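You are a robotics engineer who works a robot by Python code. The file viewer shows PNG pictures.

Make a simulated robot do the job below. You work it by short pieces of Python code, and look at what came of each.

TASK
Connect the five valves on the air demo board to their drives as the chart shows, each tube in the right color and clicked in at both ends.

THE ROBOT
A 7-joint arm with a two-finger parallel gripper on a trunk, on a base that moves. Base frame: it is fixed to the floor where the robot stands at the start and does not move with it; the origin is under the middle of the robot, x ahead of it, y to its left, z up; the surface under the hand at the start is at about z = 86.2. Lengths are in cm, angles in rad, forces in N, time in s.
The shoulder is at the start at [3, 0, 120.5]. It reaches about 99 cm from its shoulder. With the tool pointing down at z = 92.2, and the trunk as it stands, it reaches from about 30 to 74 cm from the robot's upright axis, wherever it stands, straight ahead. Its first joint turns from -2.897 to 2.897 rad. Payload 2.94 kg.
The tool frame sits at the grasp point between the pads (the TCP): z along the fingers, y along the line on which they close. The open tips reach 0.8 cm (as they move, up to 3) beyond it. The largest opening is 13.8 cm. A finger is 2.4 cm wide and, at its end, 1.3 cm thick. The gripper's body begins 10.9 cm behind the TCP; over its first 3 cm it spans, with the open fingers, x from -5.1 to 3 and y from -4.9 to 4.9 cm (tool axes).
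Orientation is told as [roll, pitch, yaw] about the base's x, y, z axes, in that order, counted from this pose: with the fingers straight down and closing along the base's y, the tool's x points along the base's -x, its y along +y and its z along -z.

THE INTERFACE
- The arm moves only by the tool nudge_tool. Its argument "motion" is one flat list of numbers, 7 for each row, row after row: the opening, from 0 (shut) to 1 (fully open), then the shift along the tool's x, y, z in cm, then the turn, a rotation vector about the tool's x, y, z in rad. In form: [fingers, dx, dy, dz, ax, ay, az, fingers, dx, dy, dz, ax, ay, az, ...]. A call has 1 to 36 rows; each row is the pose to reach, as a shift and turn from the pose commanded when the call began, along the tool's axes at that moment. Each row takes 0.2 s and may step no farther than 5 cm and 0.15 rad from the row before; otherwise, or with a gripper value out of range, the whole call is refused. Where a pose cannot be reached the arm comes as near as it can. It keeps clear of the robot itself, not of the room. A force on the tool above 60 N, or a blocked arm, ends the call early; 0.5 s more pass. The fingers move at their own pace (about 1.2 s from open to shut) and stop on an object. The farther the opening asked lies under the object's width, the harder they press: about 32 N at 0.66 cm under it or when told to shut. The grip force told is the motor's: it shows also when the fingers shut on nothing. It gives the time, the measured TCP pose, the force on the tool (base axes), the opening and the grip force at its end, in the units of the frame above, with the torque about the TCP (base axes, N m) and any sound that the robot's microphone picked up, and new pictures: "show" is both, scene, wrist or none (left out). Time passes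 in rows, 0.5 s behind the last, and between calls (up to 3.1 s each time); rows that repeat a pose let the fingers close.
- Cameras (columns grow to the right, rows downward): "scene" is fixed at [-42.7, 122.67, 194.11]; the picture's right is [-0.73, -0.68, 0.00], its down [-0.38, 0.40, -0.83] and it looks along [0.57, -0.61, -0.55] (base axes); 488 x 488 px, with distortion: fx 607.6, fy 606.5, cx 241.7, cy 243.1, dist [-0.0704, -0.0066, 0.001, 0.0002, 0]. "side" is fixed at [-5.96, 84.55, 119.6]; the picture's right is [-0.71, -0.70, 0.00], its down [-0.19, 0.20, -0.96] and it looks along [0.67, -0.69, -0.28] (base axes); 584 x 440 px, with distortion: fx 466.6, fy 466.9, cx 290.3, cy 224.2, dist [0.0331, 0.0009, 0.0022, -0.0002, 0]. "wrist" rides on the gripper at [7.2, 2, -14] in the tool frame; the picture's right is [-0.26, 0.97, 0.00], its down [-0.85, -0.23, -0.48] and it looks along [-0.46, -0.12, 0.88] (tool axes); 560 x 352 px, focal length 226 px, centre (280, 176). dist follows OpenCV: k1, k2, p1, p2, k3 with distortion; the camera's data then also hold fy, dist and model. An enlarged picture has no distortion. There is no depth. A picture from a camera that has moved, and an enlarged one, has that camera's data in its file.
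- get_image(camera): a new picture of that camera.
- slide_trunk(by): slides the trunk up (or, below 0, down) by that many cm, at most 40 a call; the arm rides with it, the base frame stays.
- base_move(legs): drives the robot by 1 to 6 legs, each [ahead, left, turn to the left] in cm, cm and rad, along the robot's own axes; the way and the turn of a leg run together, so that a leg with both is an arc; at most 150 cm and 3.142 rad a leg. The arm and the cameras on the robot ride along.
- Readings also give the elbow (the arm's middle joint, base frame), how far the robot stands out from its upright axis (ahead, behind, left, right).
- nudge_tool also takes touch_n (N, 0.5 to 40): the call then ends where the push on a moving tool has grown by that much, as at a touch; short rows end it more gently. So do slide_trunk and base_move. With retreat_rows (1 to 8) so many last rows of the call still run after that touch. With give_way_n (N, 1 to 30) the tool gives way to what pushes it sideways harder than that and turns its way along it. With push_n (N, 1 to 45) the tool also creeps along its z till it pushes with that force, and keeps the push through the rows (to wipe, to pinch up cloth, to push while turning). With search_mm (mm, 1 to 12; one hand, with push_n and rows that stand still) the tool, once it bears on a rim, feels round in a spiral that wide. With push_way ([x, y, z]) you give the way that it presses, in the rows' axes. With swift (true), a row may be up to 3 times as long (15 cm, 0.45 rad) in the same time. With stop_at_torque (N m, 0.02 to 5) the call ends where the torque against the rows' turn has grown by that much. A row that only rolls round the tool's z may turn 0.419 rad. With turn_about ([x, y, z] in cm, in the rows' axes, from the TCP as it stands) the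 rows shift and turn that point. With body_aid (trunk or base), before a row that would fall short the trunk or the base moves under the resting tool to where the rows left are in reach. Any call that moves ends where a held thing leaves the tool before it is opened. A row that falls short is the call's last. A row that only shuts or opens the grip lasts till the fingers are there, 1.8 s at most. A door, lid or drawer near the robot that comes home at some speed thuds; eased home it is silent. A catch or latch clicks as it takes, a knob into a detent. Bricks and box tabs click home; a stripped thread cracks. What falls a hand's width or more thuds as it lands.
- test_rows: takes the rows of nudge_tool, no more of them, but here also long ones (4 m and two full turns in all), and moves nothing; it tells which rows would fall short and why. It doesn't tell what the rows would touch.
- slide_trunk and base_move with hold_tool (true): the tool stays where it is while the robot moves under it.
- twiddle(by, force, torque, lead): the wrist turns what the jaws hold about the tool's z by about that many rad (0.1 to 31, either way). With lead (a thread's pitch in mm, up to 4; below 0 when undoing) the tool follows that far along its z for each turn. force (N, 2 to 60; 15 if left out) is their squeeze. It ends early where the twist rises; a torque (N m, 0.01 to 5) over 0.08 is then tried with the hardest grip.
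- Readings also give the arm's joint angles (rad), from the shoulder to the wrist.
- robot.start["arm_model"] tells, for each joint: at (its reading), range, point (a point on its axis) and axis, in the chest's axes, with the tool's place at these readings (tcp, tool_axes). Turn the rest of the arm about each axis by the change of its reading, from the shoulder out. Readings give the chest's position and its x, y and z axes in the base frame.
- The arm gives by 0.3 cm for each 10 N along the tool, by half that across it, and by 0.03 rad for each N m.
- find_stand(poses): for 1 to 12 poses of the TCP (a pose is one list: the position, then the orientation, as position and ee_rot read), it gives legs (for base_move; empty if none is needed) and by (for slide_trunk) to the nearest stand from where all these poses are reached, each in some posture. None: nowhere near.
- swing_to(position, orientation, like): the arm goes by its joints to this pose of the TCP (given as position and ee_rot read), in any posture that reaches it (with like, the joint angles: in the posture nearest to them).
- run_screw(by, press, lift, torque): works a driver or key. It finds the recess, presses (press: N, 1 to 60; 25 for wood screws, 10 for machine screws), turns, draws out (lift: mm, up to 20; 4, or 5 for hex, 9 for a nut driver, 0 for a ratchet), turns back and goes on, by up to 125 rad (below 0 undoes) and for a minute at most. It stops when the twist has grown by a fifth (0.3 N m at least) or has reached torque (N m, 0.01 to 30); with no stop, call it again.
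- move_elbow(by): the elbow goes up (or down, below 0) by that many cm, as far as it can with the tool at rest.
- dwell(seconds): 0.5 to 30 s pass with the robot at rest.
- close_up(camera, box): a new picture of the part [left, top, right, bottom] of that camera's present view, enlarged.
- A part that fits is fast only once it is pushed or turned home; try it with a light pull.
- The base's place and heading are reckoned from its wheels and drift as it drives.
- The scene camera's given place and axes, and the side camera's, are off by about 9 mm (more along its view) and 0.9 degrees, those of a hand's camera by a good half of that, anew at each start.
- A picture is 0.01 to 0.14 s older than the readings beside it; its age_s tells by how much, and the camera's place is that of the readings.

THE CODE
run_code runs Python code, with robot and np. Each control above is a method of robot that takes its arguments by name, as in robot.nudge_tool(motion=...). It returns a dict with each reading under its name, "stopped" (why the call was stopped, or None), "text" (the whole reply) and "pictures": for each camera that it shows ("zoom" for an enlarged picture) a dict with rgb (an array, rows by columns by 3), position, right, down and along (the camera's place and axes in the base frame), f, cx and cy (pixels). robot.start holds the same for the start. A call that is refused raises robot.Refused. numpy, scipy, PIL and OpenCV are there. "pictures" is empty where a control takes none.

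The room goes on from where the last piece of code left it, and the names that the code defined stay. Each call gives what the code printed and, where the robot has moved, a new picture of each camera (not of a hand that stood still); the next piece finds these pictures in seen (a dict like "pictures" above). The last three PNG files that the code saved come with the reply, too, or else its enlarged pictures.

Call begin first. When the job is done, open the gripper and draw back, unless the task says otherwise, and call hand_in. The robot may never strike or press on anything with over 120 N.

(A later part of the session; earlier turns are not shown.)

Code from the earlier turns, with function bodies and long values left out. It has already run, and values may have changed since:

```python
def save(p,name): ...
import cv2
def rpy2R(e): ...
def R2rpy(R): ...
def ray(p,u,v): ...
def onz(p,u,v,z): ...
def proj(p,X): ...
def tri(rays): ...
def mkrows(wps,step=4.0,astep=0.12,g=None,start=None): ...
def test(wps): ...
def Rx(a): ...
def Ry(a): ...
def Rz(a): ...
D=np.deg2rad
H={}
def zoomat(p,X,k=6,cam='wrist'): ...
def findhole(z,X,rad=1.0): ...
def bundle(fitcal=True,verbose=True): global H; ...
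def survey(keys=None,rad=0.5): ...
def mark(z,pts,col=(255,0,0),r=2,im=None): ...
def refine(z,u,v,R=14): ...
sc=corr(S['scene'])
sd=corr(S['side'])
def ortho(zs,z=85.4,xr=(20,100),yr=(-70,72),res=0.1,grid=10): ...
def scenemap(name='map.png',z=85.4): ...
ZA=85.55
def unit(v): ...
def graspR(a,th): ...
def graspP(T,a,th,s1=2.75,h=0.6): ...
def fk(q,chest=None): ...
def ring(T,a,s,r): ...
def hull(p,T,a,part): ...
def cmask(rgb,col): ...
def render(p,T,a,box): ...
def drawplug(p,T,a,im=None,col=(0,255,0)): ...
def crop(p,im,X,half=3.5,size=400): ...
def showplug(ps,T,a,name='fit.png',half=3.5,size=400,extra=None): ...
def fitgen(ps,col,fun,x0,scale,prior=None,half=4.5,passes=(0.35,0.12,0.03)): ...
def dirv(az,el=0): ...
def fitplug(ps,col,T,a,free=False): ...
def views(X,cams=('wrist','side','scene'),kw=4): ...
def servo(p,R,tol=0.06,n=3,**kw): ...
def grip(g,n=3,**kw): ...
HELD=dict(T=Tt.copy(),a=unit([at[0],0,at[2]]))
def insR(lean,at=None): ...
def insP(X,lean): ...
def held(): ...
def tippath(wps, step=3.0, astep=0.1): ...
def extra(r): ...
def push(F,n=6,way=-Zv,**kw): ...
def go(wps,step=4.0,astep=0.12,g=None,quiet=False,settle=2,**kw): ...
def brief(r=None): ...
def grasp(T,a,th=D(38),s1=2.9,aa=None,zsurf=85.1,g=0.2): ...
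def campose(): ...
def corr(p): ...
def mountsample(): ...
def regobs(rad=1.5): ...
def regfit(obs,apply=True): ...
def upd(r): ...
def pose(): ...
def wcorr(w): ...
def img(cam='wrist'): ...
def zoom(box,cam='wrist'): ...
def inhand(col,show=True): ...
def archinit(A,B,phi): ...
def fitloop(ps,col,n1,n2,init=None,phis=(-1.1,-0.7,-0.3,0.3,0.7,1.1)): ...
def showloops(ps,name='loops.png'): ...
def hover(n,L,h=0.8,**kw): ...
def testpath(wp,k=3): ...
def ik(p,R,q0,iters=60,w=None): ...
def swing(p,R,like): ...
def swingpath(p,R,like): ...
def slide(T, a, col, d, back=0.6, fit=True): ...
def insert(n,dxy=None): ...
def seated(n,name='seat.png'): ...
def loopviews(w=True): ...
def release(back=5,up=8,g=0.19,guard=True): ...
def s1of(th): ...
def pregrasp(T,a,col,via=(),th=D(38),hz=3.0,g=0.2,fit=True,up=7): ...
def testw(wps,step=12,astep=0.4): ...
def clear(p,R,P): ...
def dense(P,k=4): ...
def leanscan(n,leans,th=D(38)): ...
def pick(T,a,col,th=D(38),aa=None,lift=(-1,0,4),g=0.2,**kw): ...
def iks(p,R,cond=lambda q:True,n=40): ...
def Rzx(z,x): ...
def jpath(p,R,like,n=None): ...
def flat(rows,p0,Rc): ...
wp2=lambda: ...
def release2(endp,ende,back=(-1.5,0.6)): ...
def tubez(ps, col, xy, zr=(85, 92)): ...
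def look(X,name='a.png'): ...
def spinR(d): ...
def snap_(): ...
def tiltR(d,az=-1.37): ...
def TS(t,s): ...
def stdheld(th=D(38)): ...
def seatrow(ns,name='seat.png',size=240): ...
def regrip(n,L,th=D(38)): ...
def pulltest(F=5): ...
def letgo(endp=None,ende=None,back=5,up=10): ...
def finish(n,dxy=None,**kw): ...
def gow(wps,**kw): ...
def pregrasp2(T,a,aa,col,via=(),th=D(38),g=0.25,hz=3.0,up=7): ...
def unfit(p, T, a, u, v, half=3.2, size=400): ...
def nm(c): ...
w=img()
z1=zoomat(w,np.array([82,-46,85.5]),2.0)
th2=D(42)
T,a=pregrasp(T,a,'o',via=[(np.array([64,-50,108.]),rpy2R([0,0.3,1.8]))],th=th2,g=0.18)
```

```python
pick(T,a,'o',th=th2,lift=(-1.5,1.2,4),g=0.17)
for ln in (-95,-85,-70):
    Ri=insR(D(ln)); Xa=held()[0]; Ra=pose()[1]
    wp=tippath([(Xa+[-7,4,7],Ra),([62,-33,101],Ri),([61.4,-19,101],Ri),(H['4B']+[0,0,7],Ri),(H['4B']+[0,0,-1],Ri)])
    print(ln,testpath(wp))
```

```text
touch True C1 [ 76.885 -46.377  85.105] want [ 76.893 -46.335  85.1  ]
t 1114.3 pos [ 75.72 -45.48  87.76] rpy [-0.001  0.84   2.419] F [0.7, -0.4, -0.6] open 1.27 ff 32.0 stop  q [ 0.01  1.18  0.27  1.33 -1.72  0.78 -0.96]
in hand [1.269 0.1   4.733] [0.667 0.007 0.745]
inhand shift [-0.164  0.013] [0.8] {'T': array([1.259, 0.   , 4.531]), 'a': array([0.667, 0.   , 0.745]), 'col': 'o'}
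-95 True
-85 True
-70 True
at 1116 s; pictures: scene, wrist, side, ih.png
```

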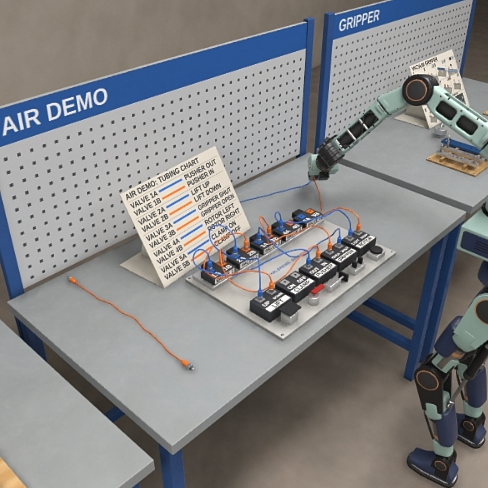

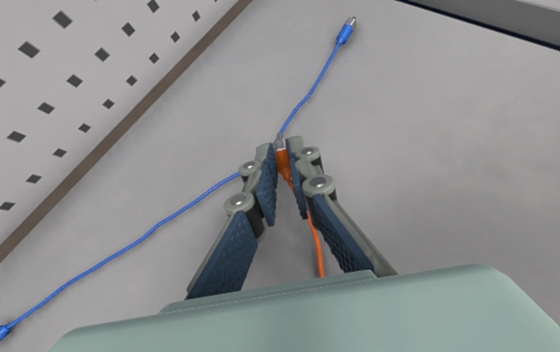

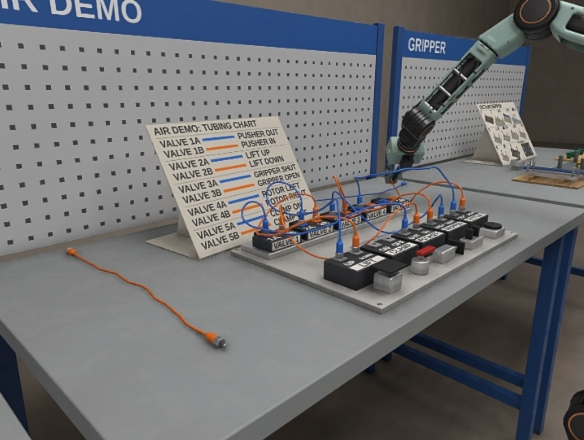

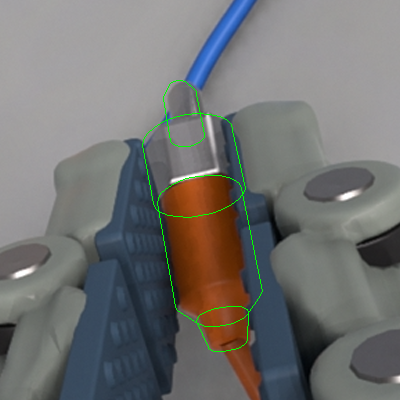

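```python
LN=D(-88); Ri=insR(LN); Xa=held()[0]; Ra=pose()[1]
wp=tippath([(Xa+[-7,4,7],Ra),([62,-33,101],Ri),([61.6,-21,101],Ri)],step=2.2,astep=0.08)
assert testpath(wp)
r=go(wp,touch_n=6)
T2,a2=held(); ps=views(T2-2*a2); showplug(ps,T2,a2)
```

```text
t 1130.2 pos [ 61.54 -23.08 105.17] rpy [ 0.001 -0.725  1.6  ] F [-0.6, 0.1, 1.0] open 1.27 ff 32.3 stop  q [ 0.56  1.09  1.04  1.36 -0.18  0.97 -1.42]
at 1130 s; pictures: scene, wrist, side, fit.png
```

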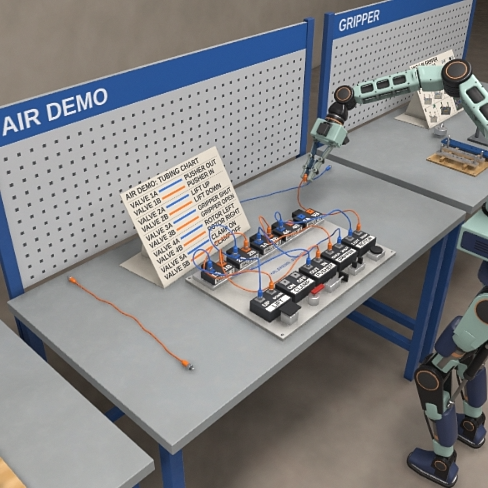

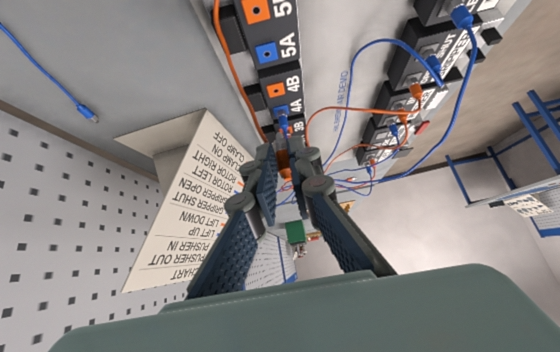

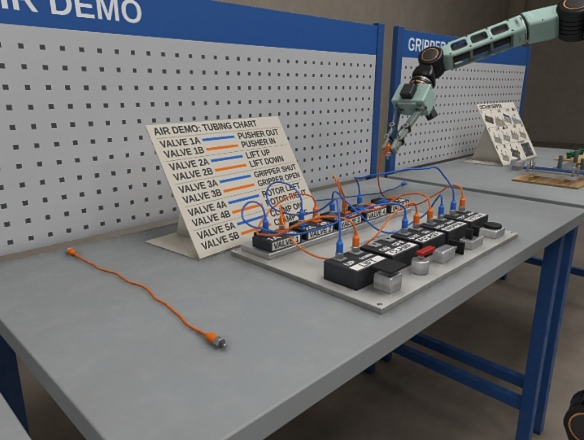

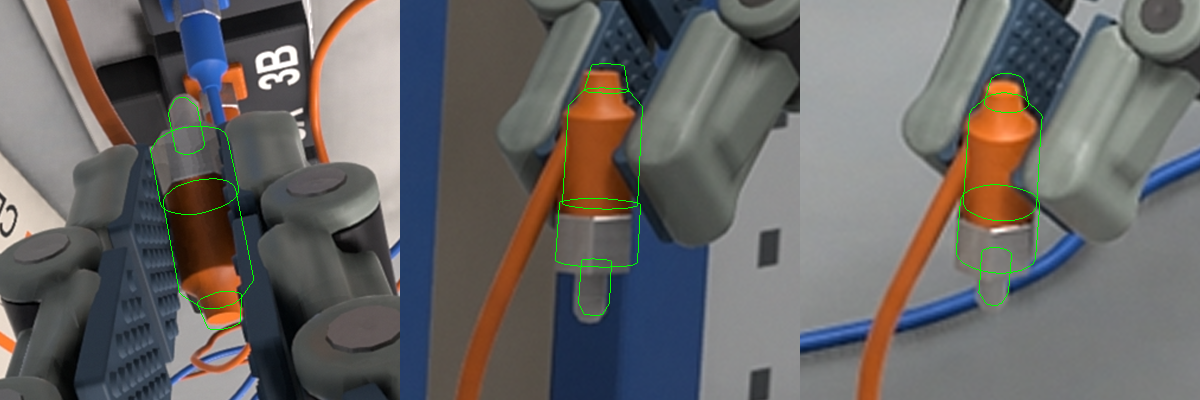

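```python
X=held()[0]+[0,0,-3]
z1=zoomat(sd,X,3.5,'side'); z2=zoomat(sc,X,4,'scene'); w=img(); z3=zoomat(w,held()[0]+[0,0,3],2.5)
print(z1['rgb'].shape,z2['rgb'].shape,z3['rgb'].shape)
save(z1['rgb'],'a1.png'); save(z2['rgb'],'a2.png'); save(z3['rgb'],'a3.png')
```

```text
(443, 584, 3) (488, 488, 3) (352, 560, 3)
at 1130 s; pictures: a1.png, a2.png, a3.png
```

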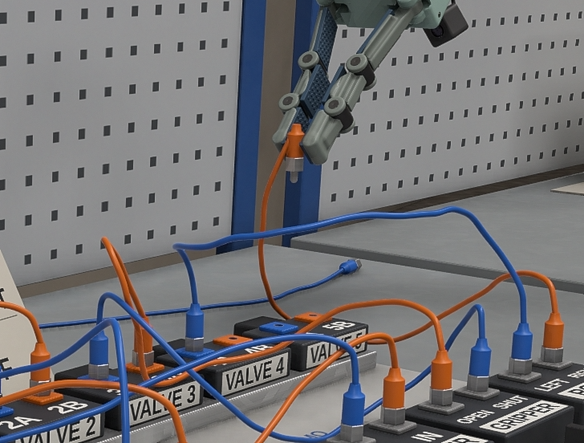

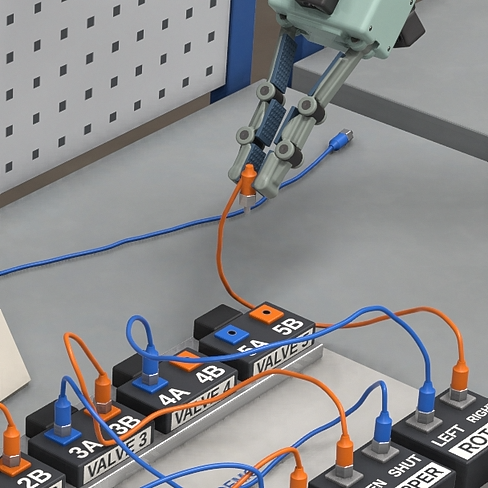

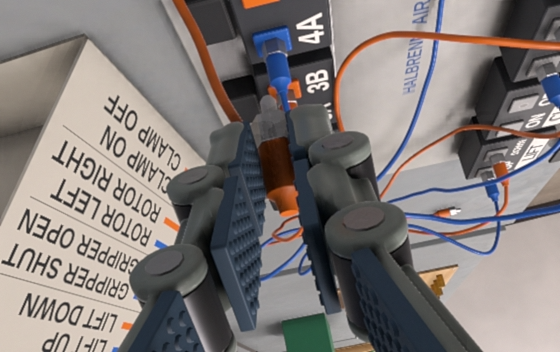

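```python
def look2(X,k=3.5):
    z1=zoomat(sd,X,k,'side'); z2=zoomat(sc,X,k+0.5,'scene')
    return np.hstack([cv2.resize(z1['rgb'],(440,334)),cv2.resize(z2['rgb'],(334,334))])
Xs=np.array([57,-27,108.])
wp=tippath([([61,-25,108],Ri),(Xs,Ri)],step=1.5)
assert testpath(wp)
r=go(wp,touch_n=4); ims=[look2(held()[0]+[0,0,-2])]
if not r['stopped']:
    for ln in (-130,-170):
        wp=tippath([(Xs,insR(D(ln)))],astep=0.07)
        if not testpath(wp): break
        r=go(wp,touch_n=4,settle=4); ims.append(look2(held()[0]+[0,0,-2]))
        if r['stopped']: break
save(np.vstack(ims),'a1.png')
```

```text
t 1135.9 pos [ 57.05 -29.19 112.15] rpy [ 0.003 -0.733  1.601] F [0.5, 0.6, -0.2] open 1.27 ff 31.5 stop  q [ 0.8   0.95  1.17  1.51 -0.13  1.07 -1.44]
t 1139.2 pos [ 55.45 -28.59 112.24] rpy [ 0.    -0.736  0.87 ] F [-0.3, 0.0, -0.9] open 1.27 ff 32.5 stop  q [ 0.97  0.55  1.17  2.05  0.11  0.33 -0.97]
t 1142.4 pos [ 55.   -27.45 112.18] rpy [-0.001 -0.727  0.172] F [-0.1, -0.1, 0.5] open 1.27 ff 31.8 stop  q [-0.83  0.19 -0.56  2.21  0.16  0.05 -0.01]
at 1142 s; pictures: scene, wrist, side, a1.png
```

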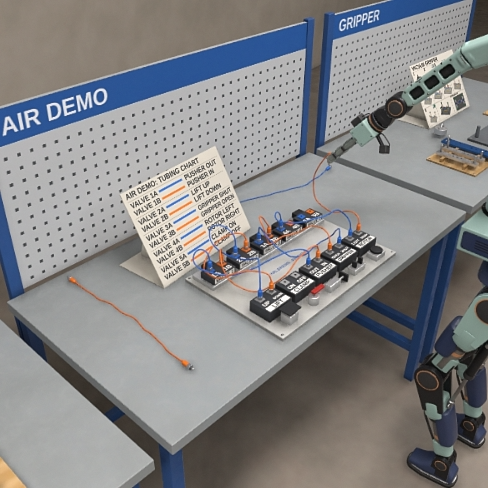

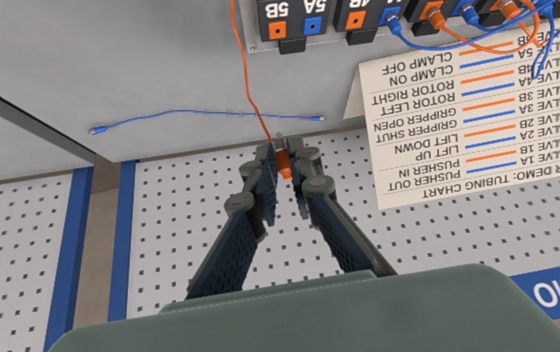

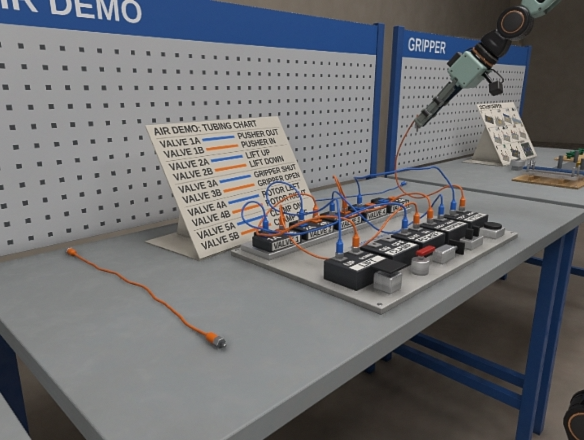

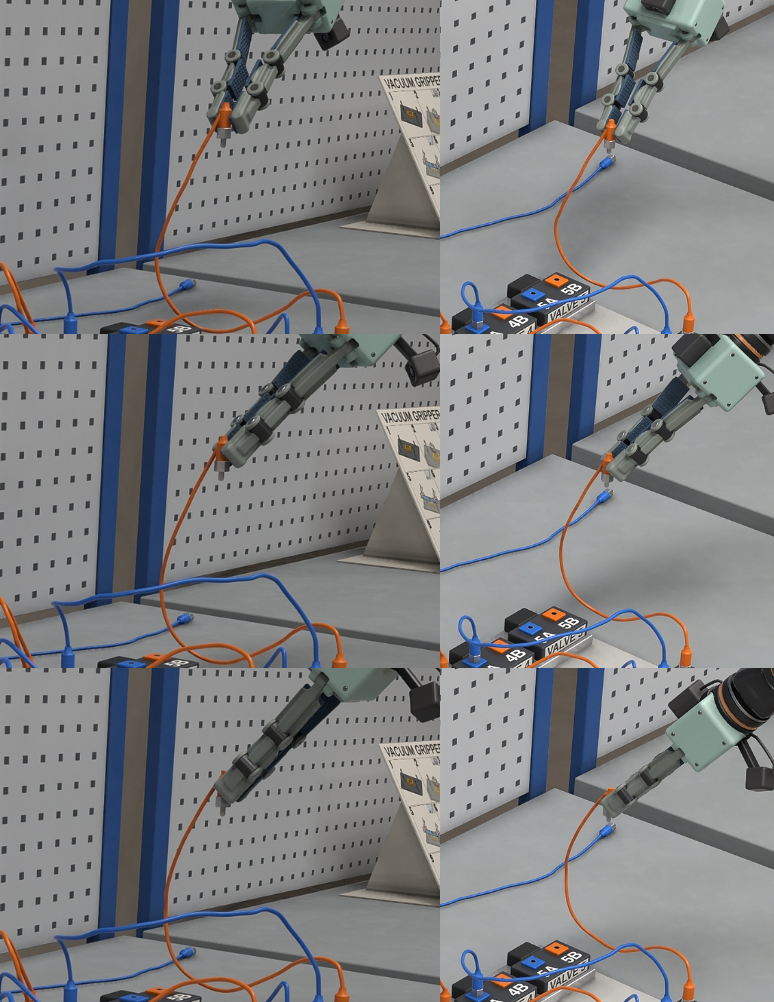

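```python
ims=[]
for ln in (-90,-50,-15,15):
    wp=tippath([(Xs if ln<-60 else Xs+[-4,-3,0],insR(D(ln)))],astep=0.07)
    if not testpath(wp): break
    r=go(wp,touch_n=4,settle=4); ims.append(look2(held()[0]+[0,0,-2]))
    if r['stopped']: break
save(np.vstack(ims),'a1.png')
```

```text
t 1147.9 pos [ 56.76 -29.04 112.35] rpy [-0.002 -0.727  1.571] F [0.1, -0.5, -0.3] open 1.27 ff 31.6 stop  q [ 0.79  0.87  1.09  1.55 -0.03  1.02 -1.48]
t 1150.9 pos [ 54.21 -31.59 112.2 ] rpy [-0.002 -0.732  2.26 ] F [0.3, 0.0, -0.5] open 1.27 ff 31.9 stop  q [ 0.55  1.09  1.09  1.1  -0.22  1.66 -1.91]
would fall short: row 3, 4 (row 3: joint 6 at its end (1 is at the shoulder); short by 0.4 cm and 0.157 rad; no clear posture reaches the last pose from here; it does with the base 10.0 cm ahead and 0.0 to the left; it does with the tool turned by [0.087, -0.209, -0.122] rad about the base axes; with body_aid the robot looks for a place from which the rows are in reach)
at 1151 s; pictures: scene, wrist, side, a1.png
```

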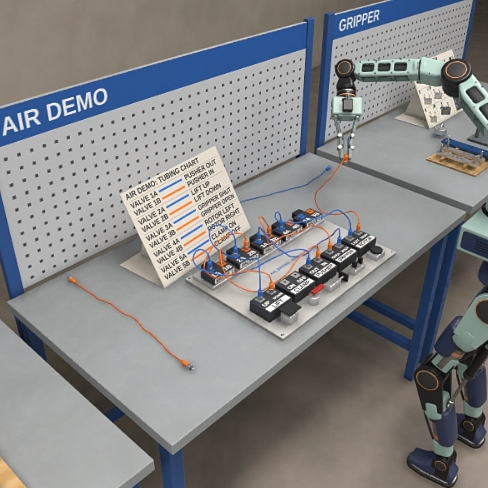

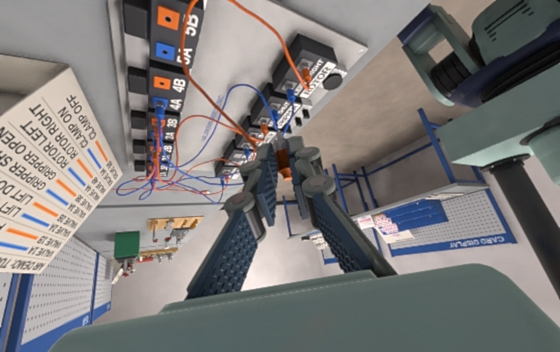

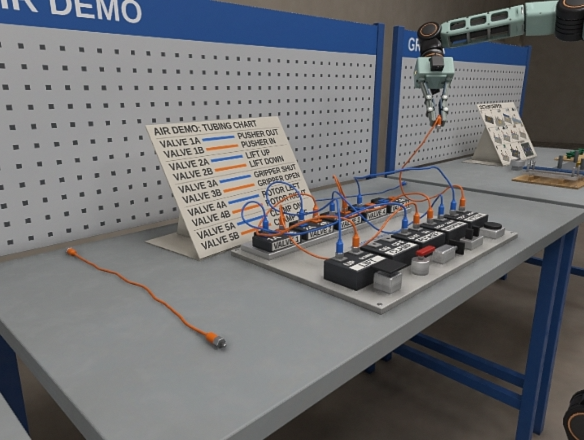

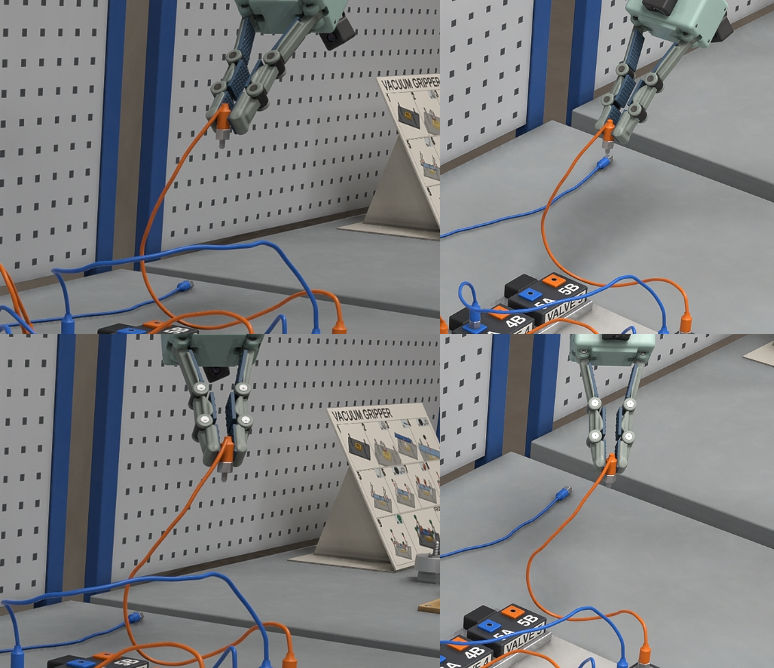

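```python
def heldR(az,el):
    # tool orientation so that the held plug points along (az, el), camera on top / leading side
    t_=np.arctan2(HELD['a'][0],HELD['a'][2]); a_=dirv(az,el); up=dirv(az,el+np.pi/2)
    z=np.cos(t_)*a_-np.sin(t_)*up; x=np.sin(t_)*a_+np.cos(t_)*up
    return np.stack([x,np.cross(z,x),z],1)
print(np.abs(heldR(D(-88),-np.pi/2)-insR(D(-88))).max())
ims=[]
for X,az,el in (([60,-38,104],-55,-40),([65,-45,101],-55,0)):
    wp=tippath([(X,heldR(D(az),D(el)))],step=1.5,astep=0.07)
    if not testpath(wp): break
    r=go(wp,touch_n=4,settle=4); ims.append(look2(held()[0]+[-3,3,-2]))
    if r['stopped']: break
save(np.vstack(ims),'a1.png')
```

```text
1.1102230246251565e-16
t 1155.0 pos [ 58.85 -36.49 108.23] rpy [-0.001  0.143  2.175] F [0.1, 0.4, 0.1] open 1.27 ff 31.6 stop  q [ 0.41  0.71  0.85  1.52 -0.72  1.16 -1.57]
t 1159.2 pos [ 62.34 -41.6  103.12] rpy [-0.002  0.837  2.179] F [0.1, 1.4, -0.6] open 1.27 ff 31.5 stop  q [ 0.01  0.74  0.45  1.76 -1.44  1.09 -0.87]
at 1159 s; pictures: scene, wrist, side, a1.png
```

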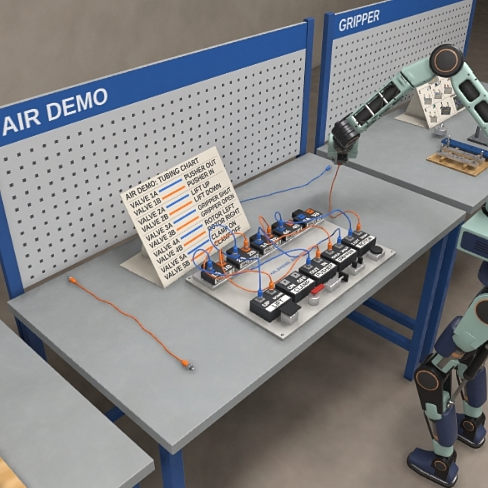

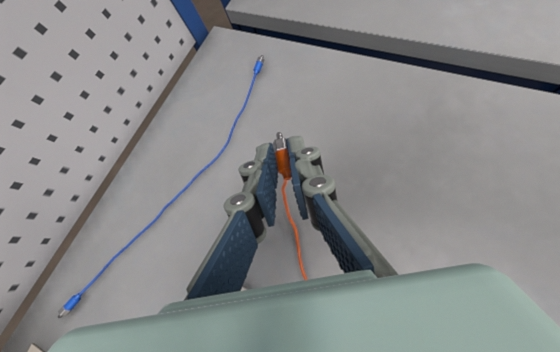

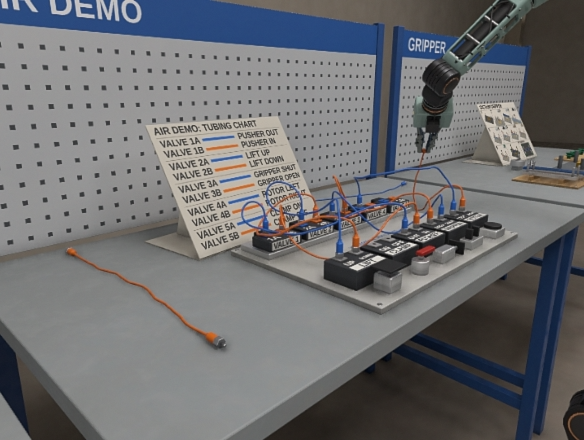

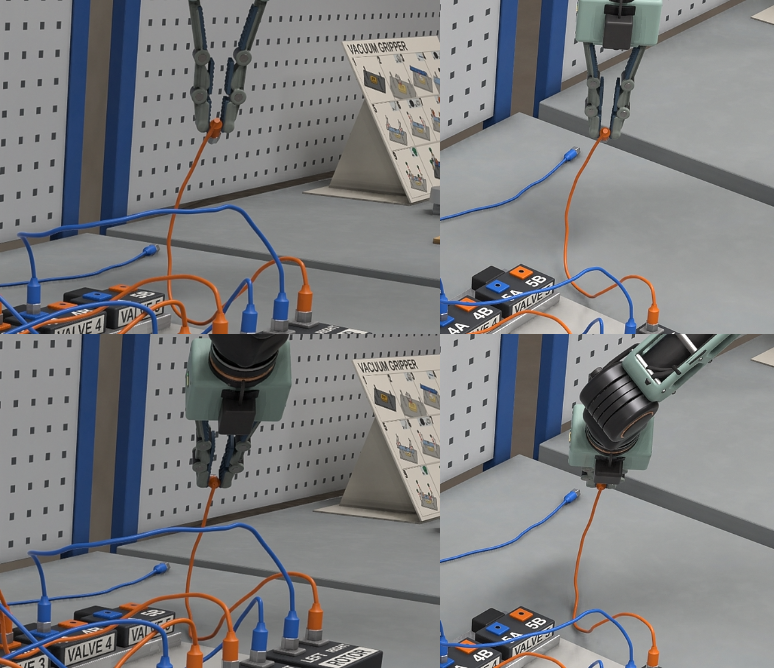

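```python
ims=[]
tail=np.array([60,-42,101.])
for az in (-90,-125,-160,-190):
    wp=tippath([(tail+4*dirv(D(az)),heldR(D(az),0))],step=1.5,astep=0.07)
    if not testpath(wp): break
    r=go(wp,touch_n=4,settle=4); w=img(); zz=zoomat(w,tail,2.5)
    ims.append(np.hstack([look2(tail+[0,0,-4]),cv2.resize(zz['rgb'],(531,334))]))
    if r['stopped']: break
save(np.vstack(ims),'a1.png')
```

```text
t 1162.0 pos [ 59.82 -41.86 102.95] rpy [0.003 0.844 1.571] F [0.3, 0.7, -0.5] open 1.27 ff 32.2 stop  q [-0.08  0.96  0.42  1.31 -1.09  1.53 -0.75]
t 1164.8 pos [ 60.05 -41.86 103.22] rpy [-0.001  0.839  0.959] F [0.0, 0.9, 0.0] open 1.27 ff 32.3 stop  q [-0.17  1.33  0.27  0.48 -0.8   2.01 -0.73]
would fall short: row 1, 2, 3, 4 (row 1: joint 6 at its end (1 is at the shoulder); short by 0.1 cm and 0.192 rad; no clear posture reaches the last pose from here; it does with the base 20.0 cm ahead and 0.0 to the left; it does with the tool turned by [0.175, -0.489, 0.0] rad about the base axes; with body_aid the robot looks for a place from which the rows are in reach)
at 1165 s; pictures: scene, wrist, side, a1.png
```

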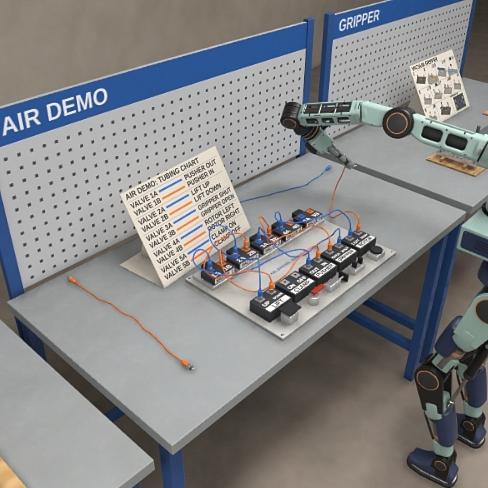

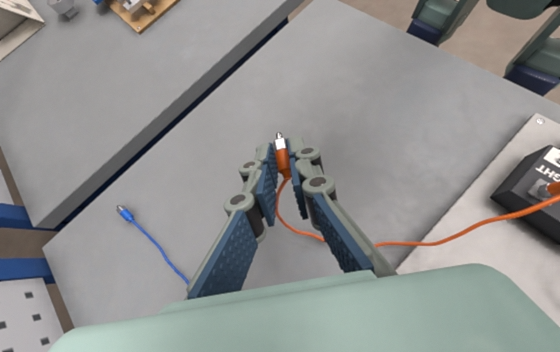

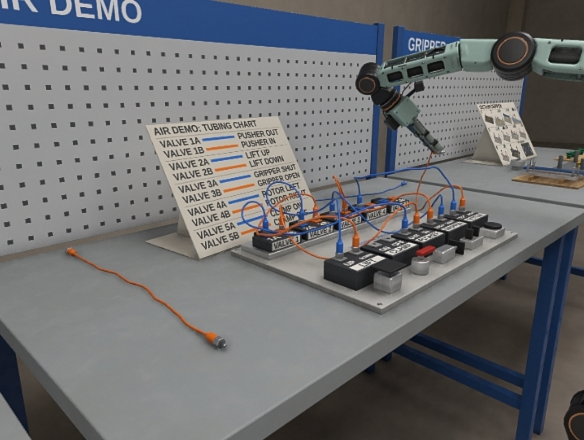

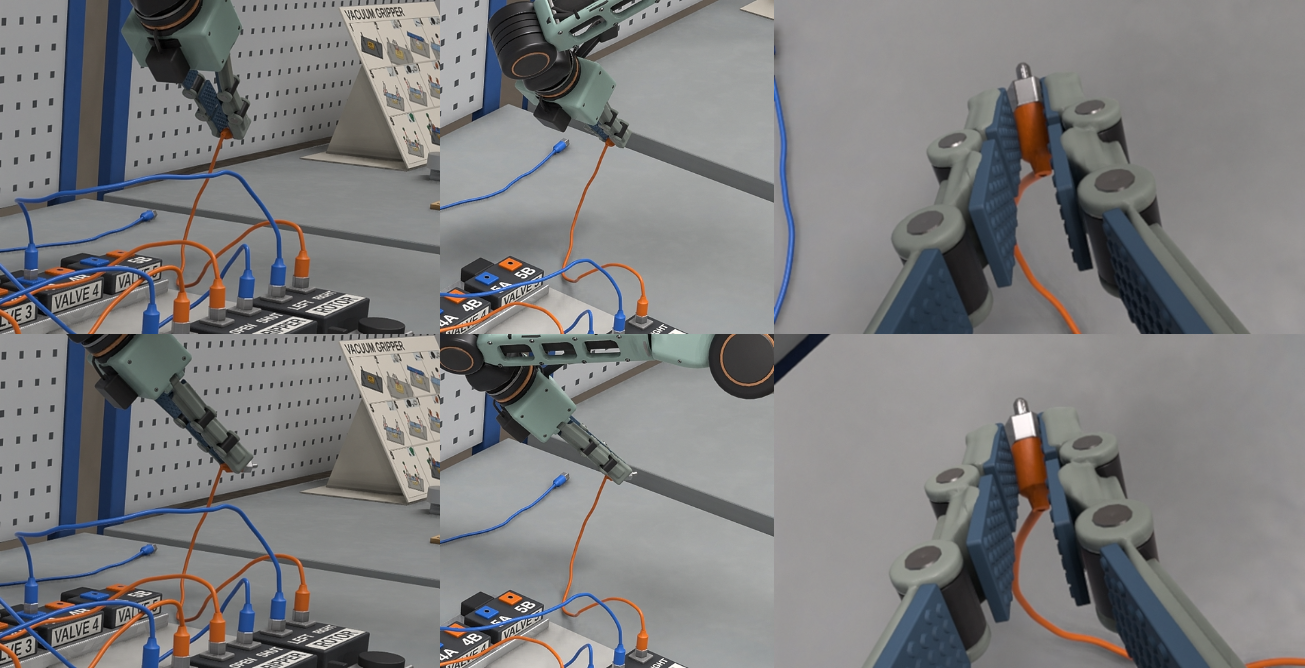

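```python
ims=[]
for tail,az in (([52,-46,101],-125),([46,-47,101],-160),([45,-48,101],-195),([45,-48,101],-230)):
    tail=np.array(tail,float)
    wp=tippath([(tail+4*dirv(D(az)),heldR(D(az),0))],step=1.5,astep=0.07)
    if not testpath(wp): break
    r=go(wp,touch_n=4,settle=4); w=img(); zz=zoomat(w,tail,2.5)
    ims.append(np.hstack([look2(tail+[0,0,-4]),cv2.resize(zz['rgb'],(531,334))]))
    if r['stopped']: break
save(np.vstack(ims),'a1.png')
```

```text
t 1169.4 pos [ 51.84 -45.85 103.02] rpy [-0.002  0.839  0.953] F [-0.6, -1.2, -1.4] open 1.27 ff 31.4 stop  q [-0.03  0.97  0.3   1.23 -0.72  1.71 -0.48]
t 1172.7 pos [ 46.04 -46.9  103.09] rpy [0.001 0.84  0.348] F [0.3, -0.6, -0.1] open 1.27 ff 31.7 stop  q [ 0.11  0.98  0.24  1.21 -0.38  1.81 -0.16]
t 1175.5 pos [ 45.07 -48.09 103.06] rpy [ 0.005  0.843 -0.268] F [-0.1, 0.6, 0.5] open 1.27 ff 32.4 stop  q [ 0.3   0.99  0.2   1.18 -0.05  1.83  0.16]
t 1178.3 pos [ 44.93 -48.19 103.08] rpy [-0.005  0.835 -0.878] F [0.6, 0.8, 0.5] open 1.27 ff 31.5 stop  q [0.47 0.89 0.14 1.37 0.28 1.64 0.44]
at 1178 s; pictures: scene, wrist, side, a1.png
```

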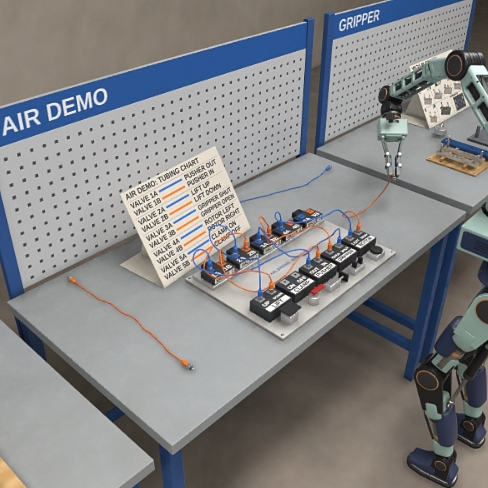

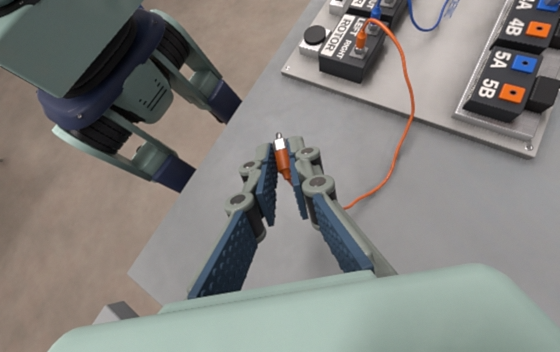

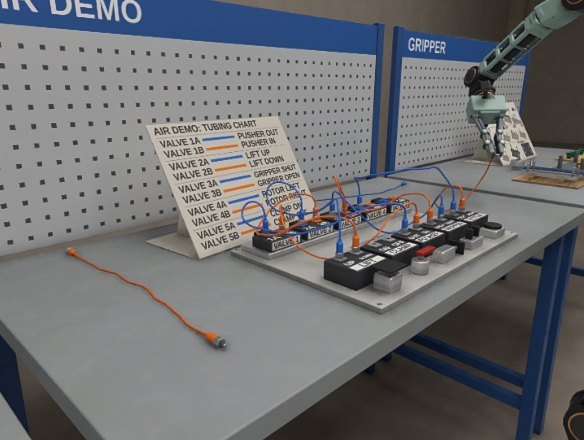

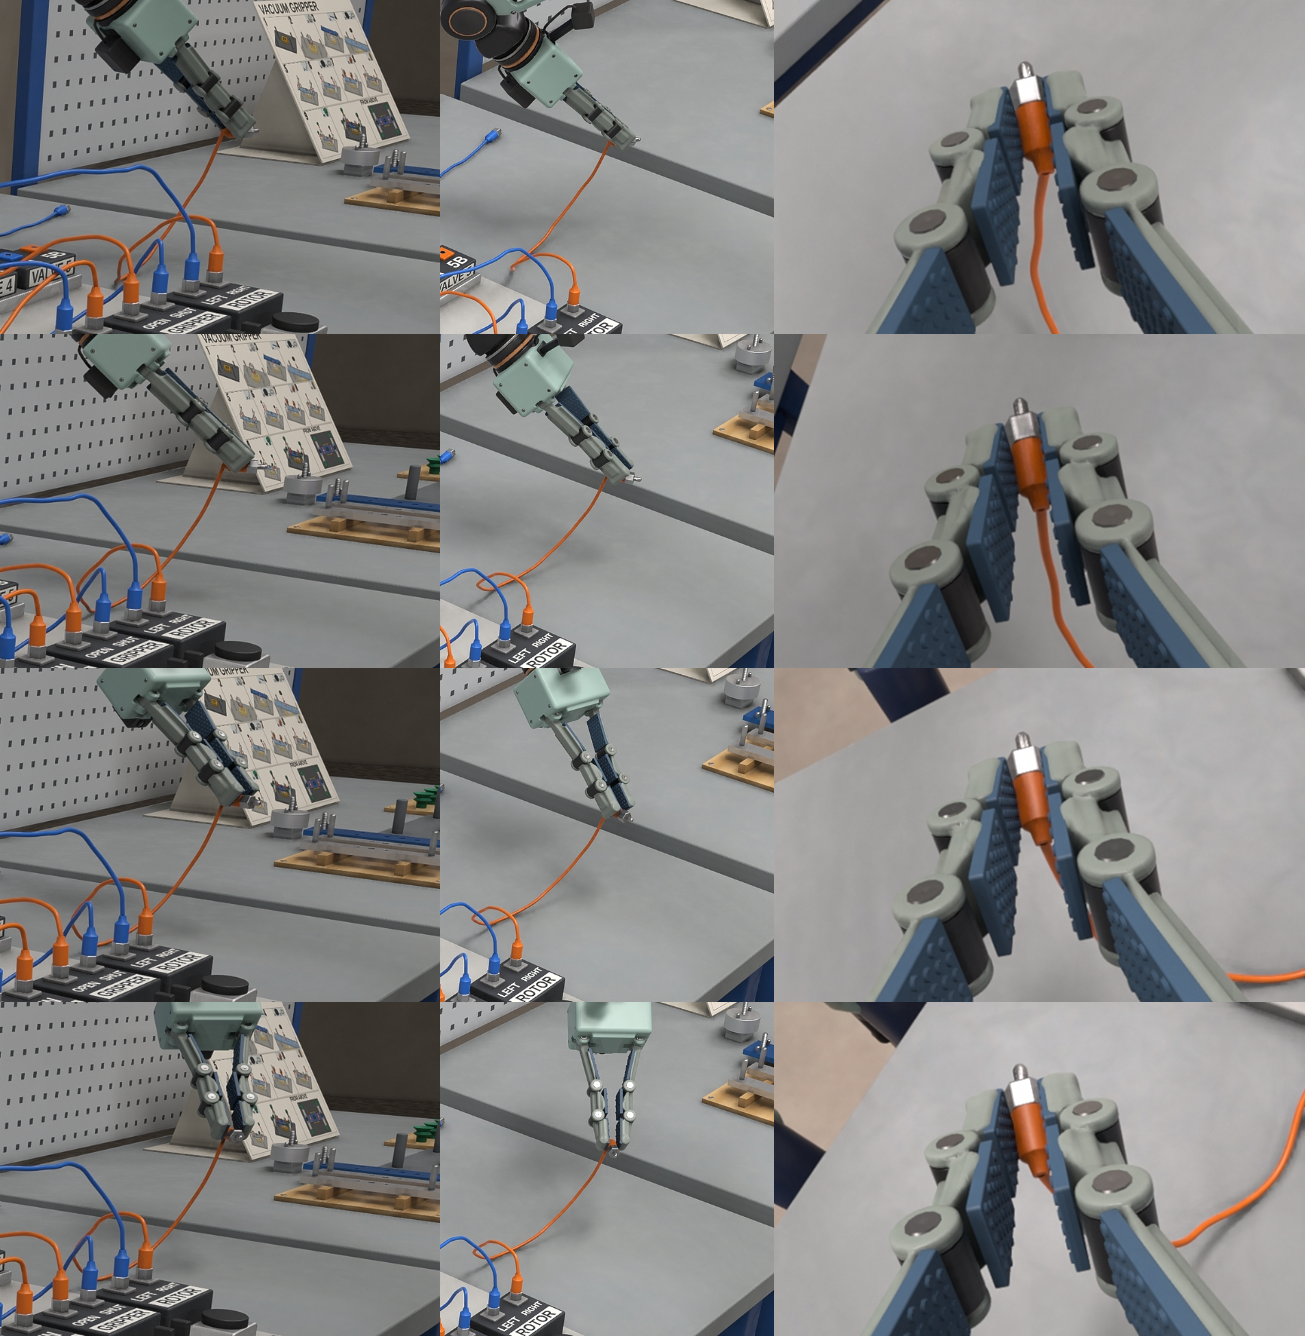

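```python
ims=[]; tail=np.array([50,-44,105.])
def sweep(azs,tail):
    for az in azs:
        wp=tippath([(tail+4*dirv(D(az)),heldR(D(az),0))],step=1.5,astep=0.07)
        if not testpath(wp): return False
        r=go(wp,touch_n=4,settle=4); w=img(); zz=zoomat(w,tail,2.5)
        ims.append(np.hstack([look2(tail+[0,0,-5]),cv2.resize(zz['rgb'],(531,334))]))
        if r['stopped']: return False
    return True
sweep((-230,-265,-300),tail)
save(np.vstack(ims),'a1.png')
```

```text
t 1182.3 pos [ 49.89 -44.29 107.08] rpy [ 0.005  0.842 -0.87 ] F [0.1, 0.4, -0.7] open 1.27 ff 31.8 stop  q [0.39 0.93 0.17 1.16 0.34 1.76 0.58]
t 1185.1 pos [ 49.97 -44.32 106.97] rpy [ 0.002  0.842 -1.489] F [0.2, 0.7, -0.5] open 1.27 ff 31.6 stop  q [0.52 0.7  0.11 1.61 0.66 1.37 0.75]
t 1187.9 pos [ 49.7  -44.28 107.19] rpy [-0.001  0.84  -2.099] F [0.0, 0.9, -0.2] open 1.27 ff 31.6 stop  q [0.59 0.44 0.1  2.07 1.06 0.96 0.81]
at 1188 s; pictures: scene, wrist, side, a1.png
```

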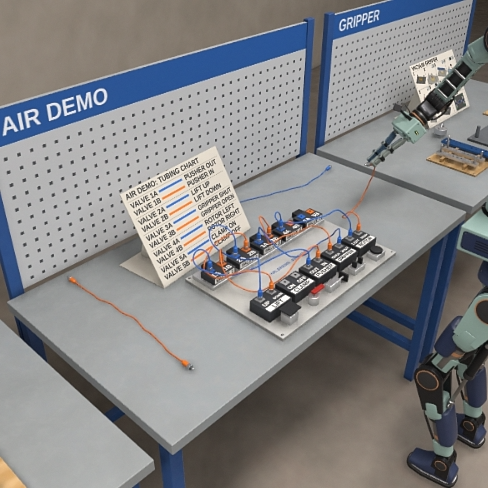

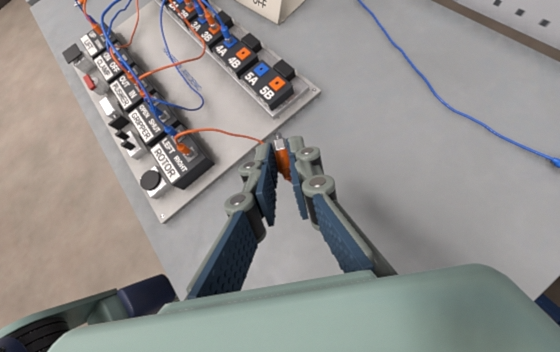

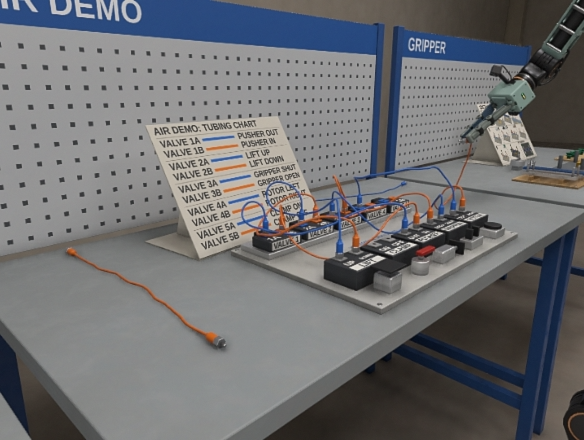

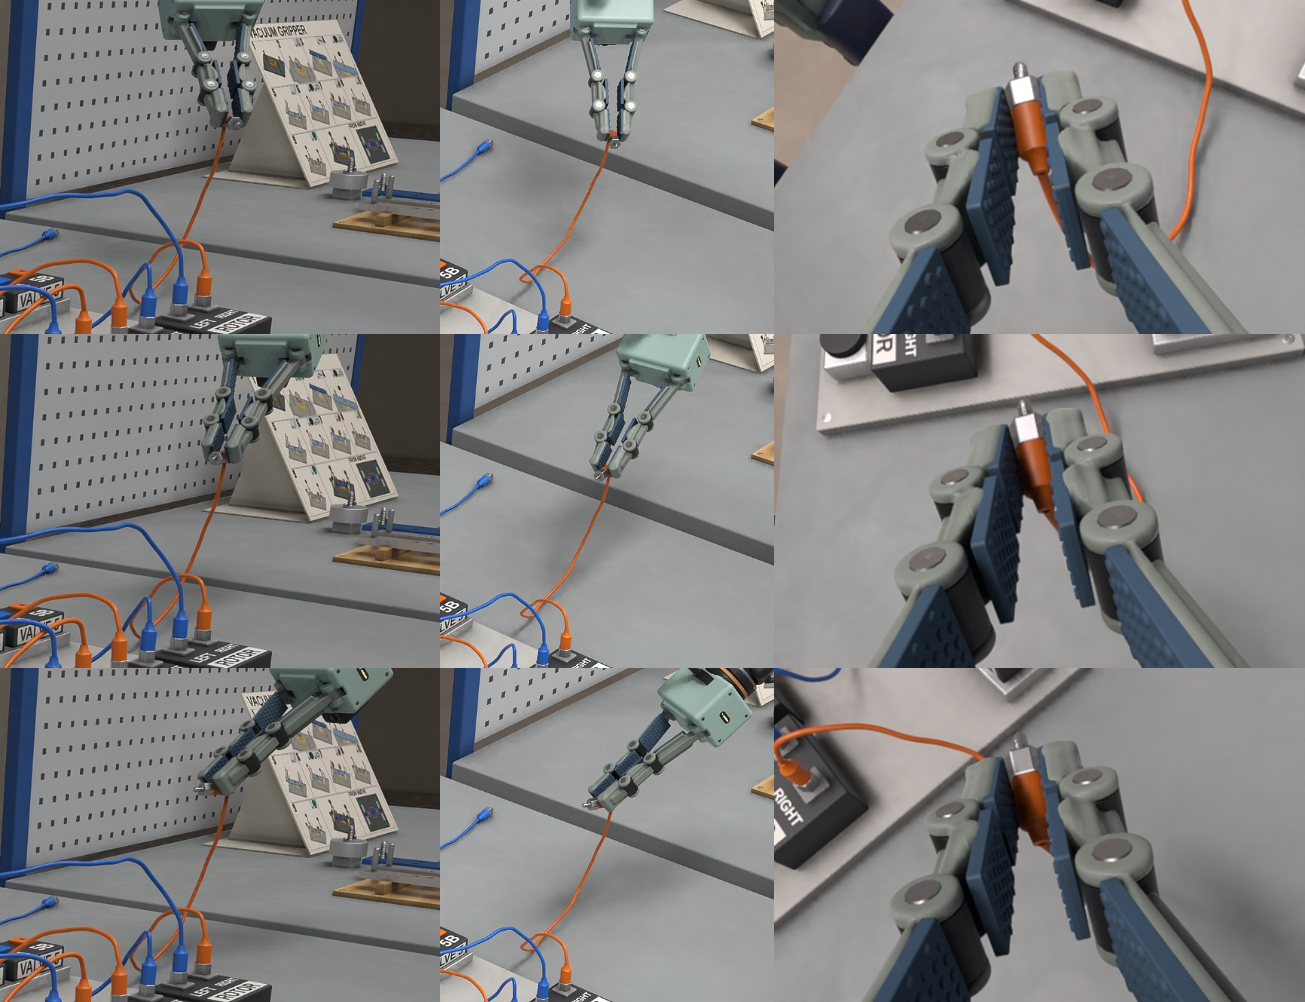

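```python
wp=tippath([(np.array([50,-44,105.])+4*dirv(D(az)),heldR(D(az),0)) for az in (-260,-220,-180,-140)]+
           [(np.array([57,-47,99.])+4*dirv(D(-100)),heldR(D(-100),0)),(np.array([66,-47,92.])+4*dirv(D(-60)),heldR(D(-60),0))],step=1.5,astep=0.09)
assert testpath(wp)
r=go(wp,touch_n=4); assert not r['stopped']
ims=[]
def snap(tail):
    w=img(); zz=zoomat(w,tail,2.5); ims.append(np.hstack([look2(tail+[0,0,-1],4.5),cv2.resize(zz['rgb'],(531,334))]))
def totail(tail,az,el,**kw):
    tail=np.array(tail,float); wp=tippath([(tail+4*dirv(D(az),D(el)),heldR(D(az),D(el)))],step=1.0,astep=0.06)
    if not testpath(wp): raise RuntimeError('reach')
    r=go(wp,touch_n=4,settle=4); snap(tail)
    if r['stopped']: raise RuntimeError('stopped')
try:
    totail([71,-47,88],-45,0); totail([71,-47,89],-45,12); totail([68,-45,93],-45,-30)
finally: save(np.vstack(ims),'a1.png')
```

```text
would fall short: row 7, 8, 9, 10, 11 (row 7: joint 6 at its end (1 is at the shoulder); short by 0.1 cm and 0.087 rad; another posture of the arm reaches the last pose; with body_aid the robot looks for a place from which the rows are in reach)
Traceback (most recent call last):
  File "code135", line 3, in <module>
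    assert testpath(wp)
           ~~~~~~~~^^^^
AssertionError
at 1188 s; pictures: scene, wrist, side
```

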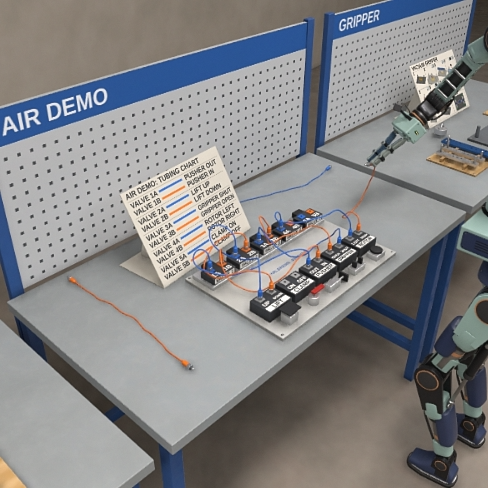

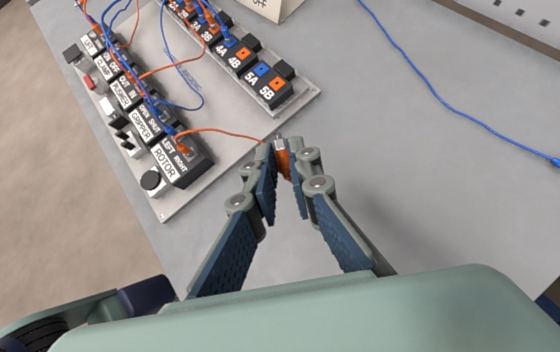

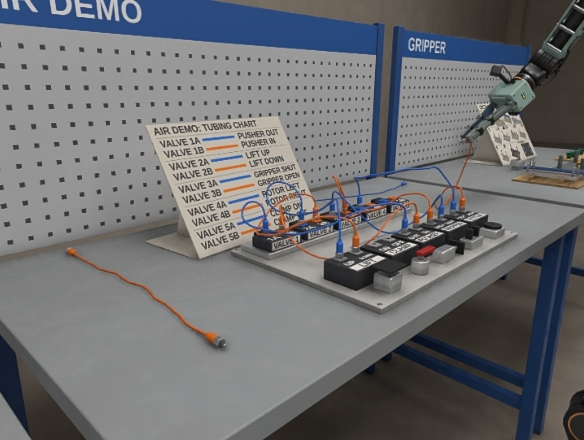

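```python
def TW(tail,az,el=0): return (np.array(tail,float)+4*dirv(D(az),D(el)),heldR(D(az),D(el)))
wp=tippath([TW([48,-45,103],-260),TW([45,-47,101],-225),TW([45,-47,101],-190),TW([46,-47,101],-160),TW([52,-46,100],-125),TW([58,-47,97],-95),TW([66,-47,92],-60)],step=1.5,astep=0.09)
assert testpath(wp)
r=go(wp,touch_n=4); assert not r['stopped']
ims=[]
def snap(tail):
    w=img(); zz=zoomat(w,tail,2.5); ims.append(np.hstack([look2(tail+[0,0,-1],4.5),cv2.resize(zz['rgb'],(531,334))]))
def totail(tail,az,el,**kw):
    tail=np.array(tail,float); wp=tippath([TW(tail,az,el)],step=1.0,astep=0.06)
    if not testpath(wp): raise RuntimeError('reach')
    r=go(wp,touch_n=4,settle=4); snap(tail)
    if r['stopped']: raise RuntimeError('stopped')
try:
    totail([71,-47,88],-45,0); totail([71,-47,88],-45,12); totail([68,-45,94],-45,-30)
finally: save(np.vstack(ims),'a1.png')
```

```text
t 1203.6 pos [ 65.62 -46.95  93.87] rpy [0.007 0.84  2.088] F [-0.4, 0.8, 0.2] open 1.27 ff 31.6 stop  q [-0.04  0.97  0.26  1.57 -1.45  1.   -0.8 ]
t 1207.1 pos [ 70.71 -46.71  90.26] rpy [-0.002  0.842  2.355] F [-0.4, 0.1, -0.2] open 1.27 ff 31.9 stop  q [-0.01  1.04  0.22  1.55 -1.71  0.79 -0.82]
t 1208.9 pos [ 70.32 -46.72  89.86] rpy [0.01  1.054 2.361] F [0.0, -0.3, 0.9] open 1.27 ff 31.7 stop  q [-0.12  1.12  0.13  1.58 -1.9   0.96 -0.55]
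t 1212.6 pos [ 68.51 -45.7   96.  ] rpy [-0.009  0.31   2.35 ] F [-0.5, 0.3, -0.1] open 1.27 ff 31.7 stop  q [ 0.34  0.97  0.61  1.36 -0.96  0.9  -1.75]
at 1213 s; pictures: scene, wrist, side, a1.png
```

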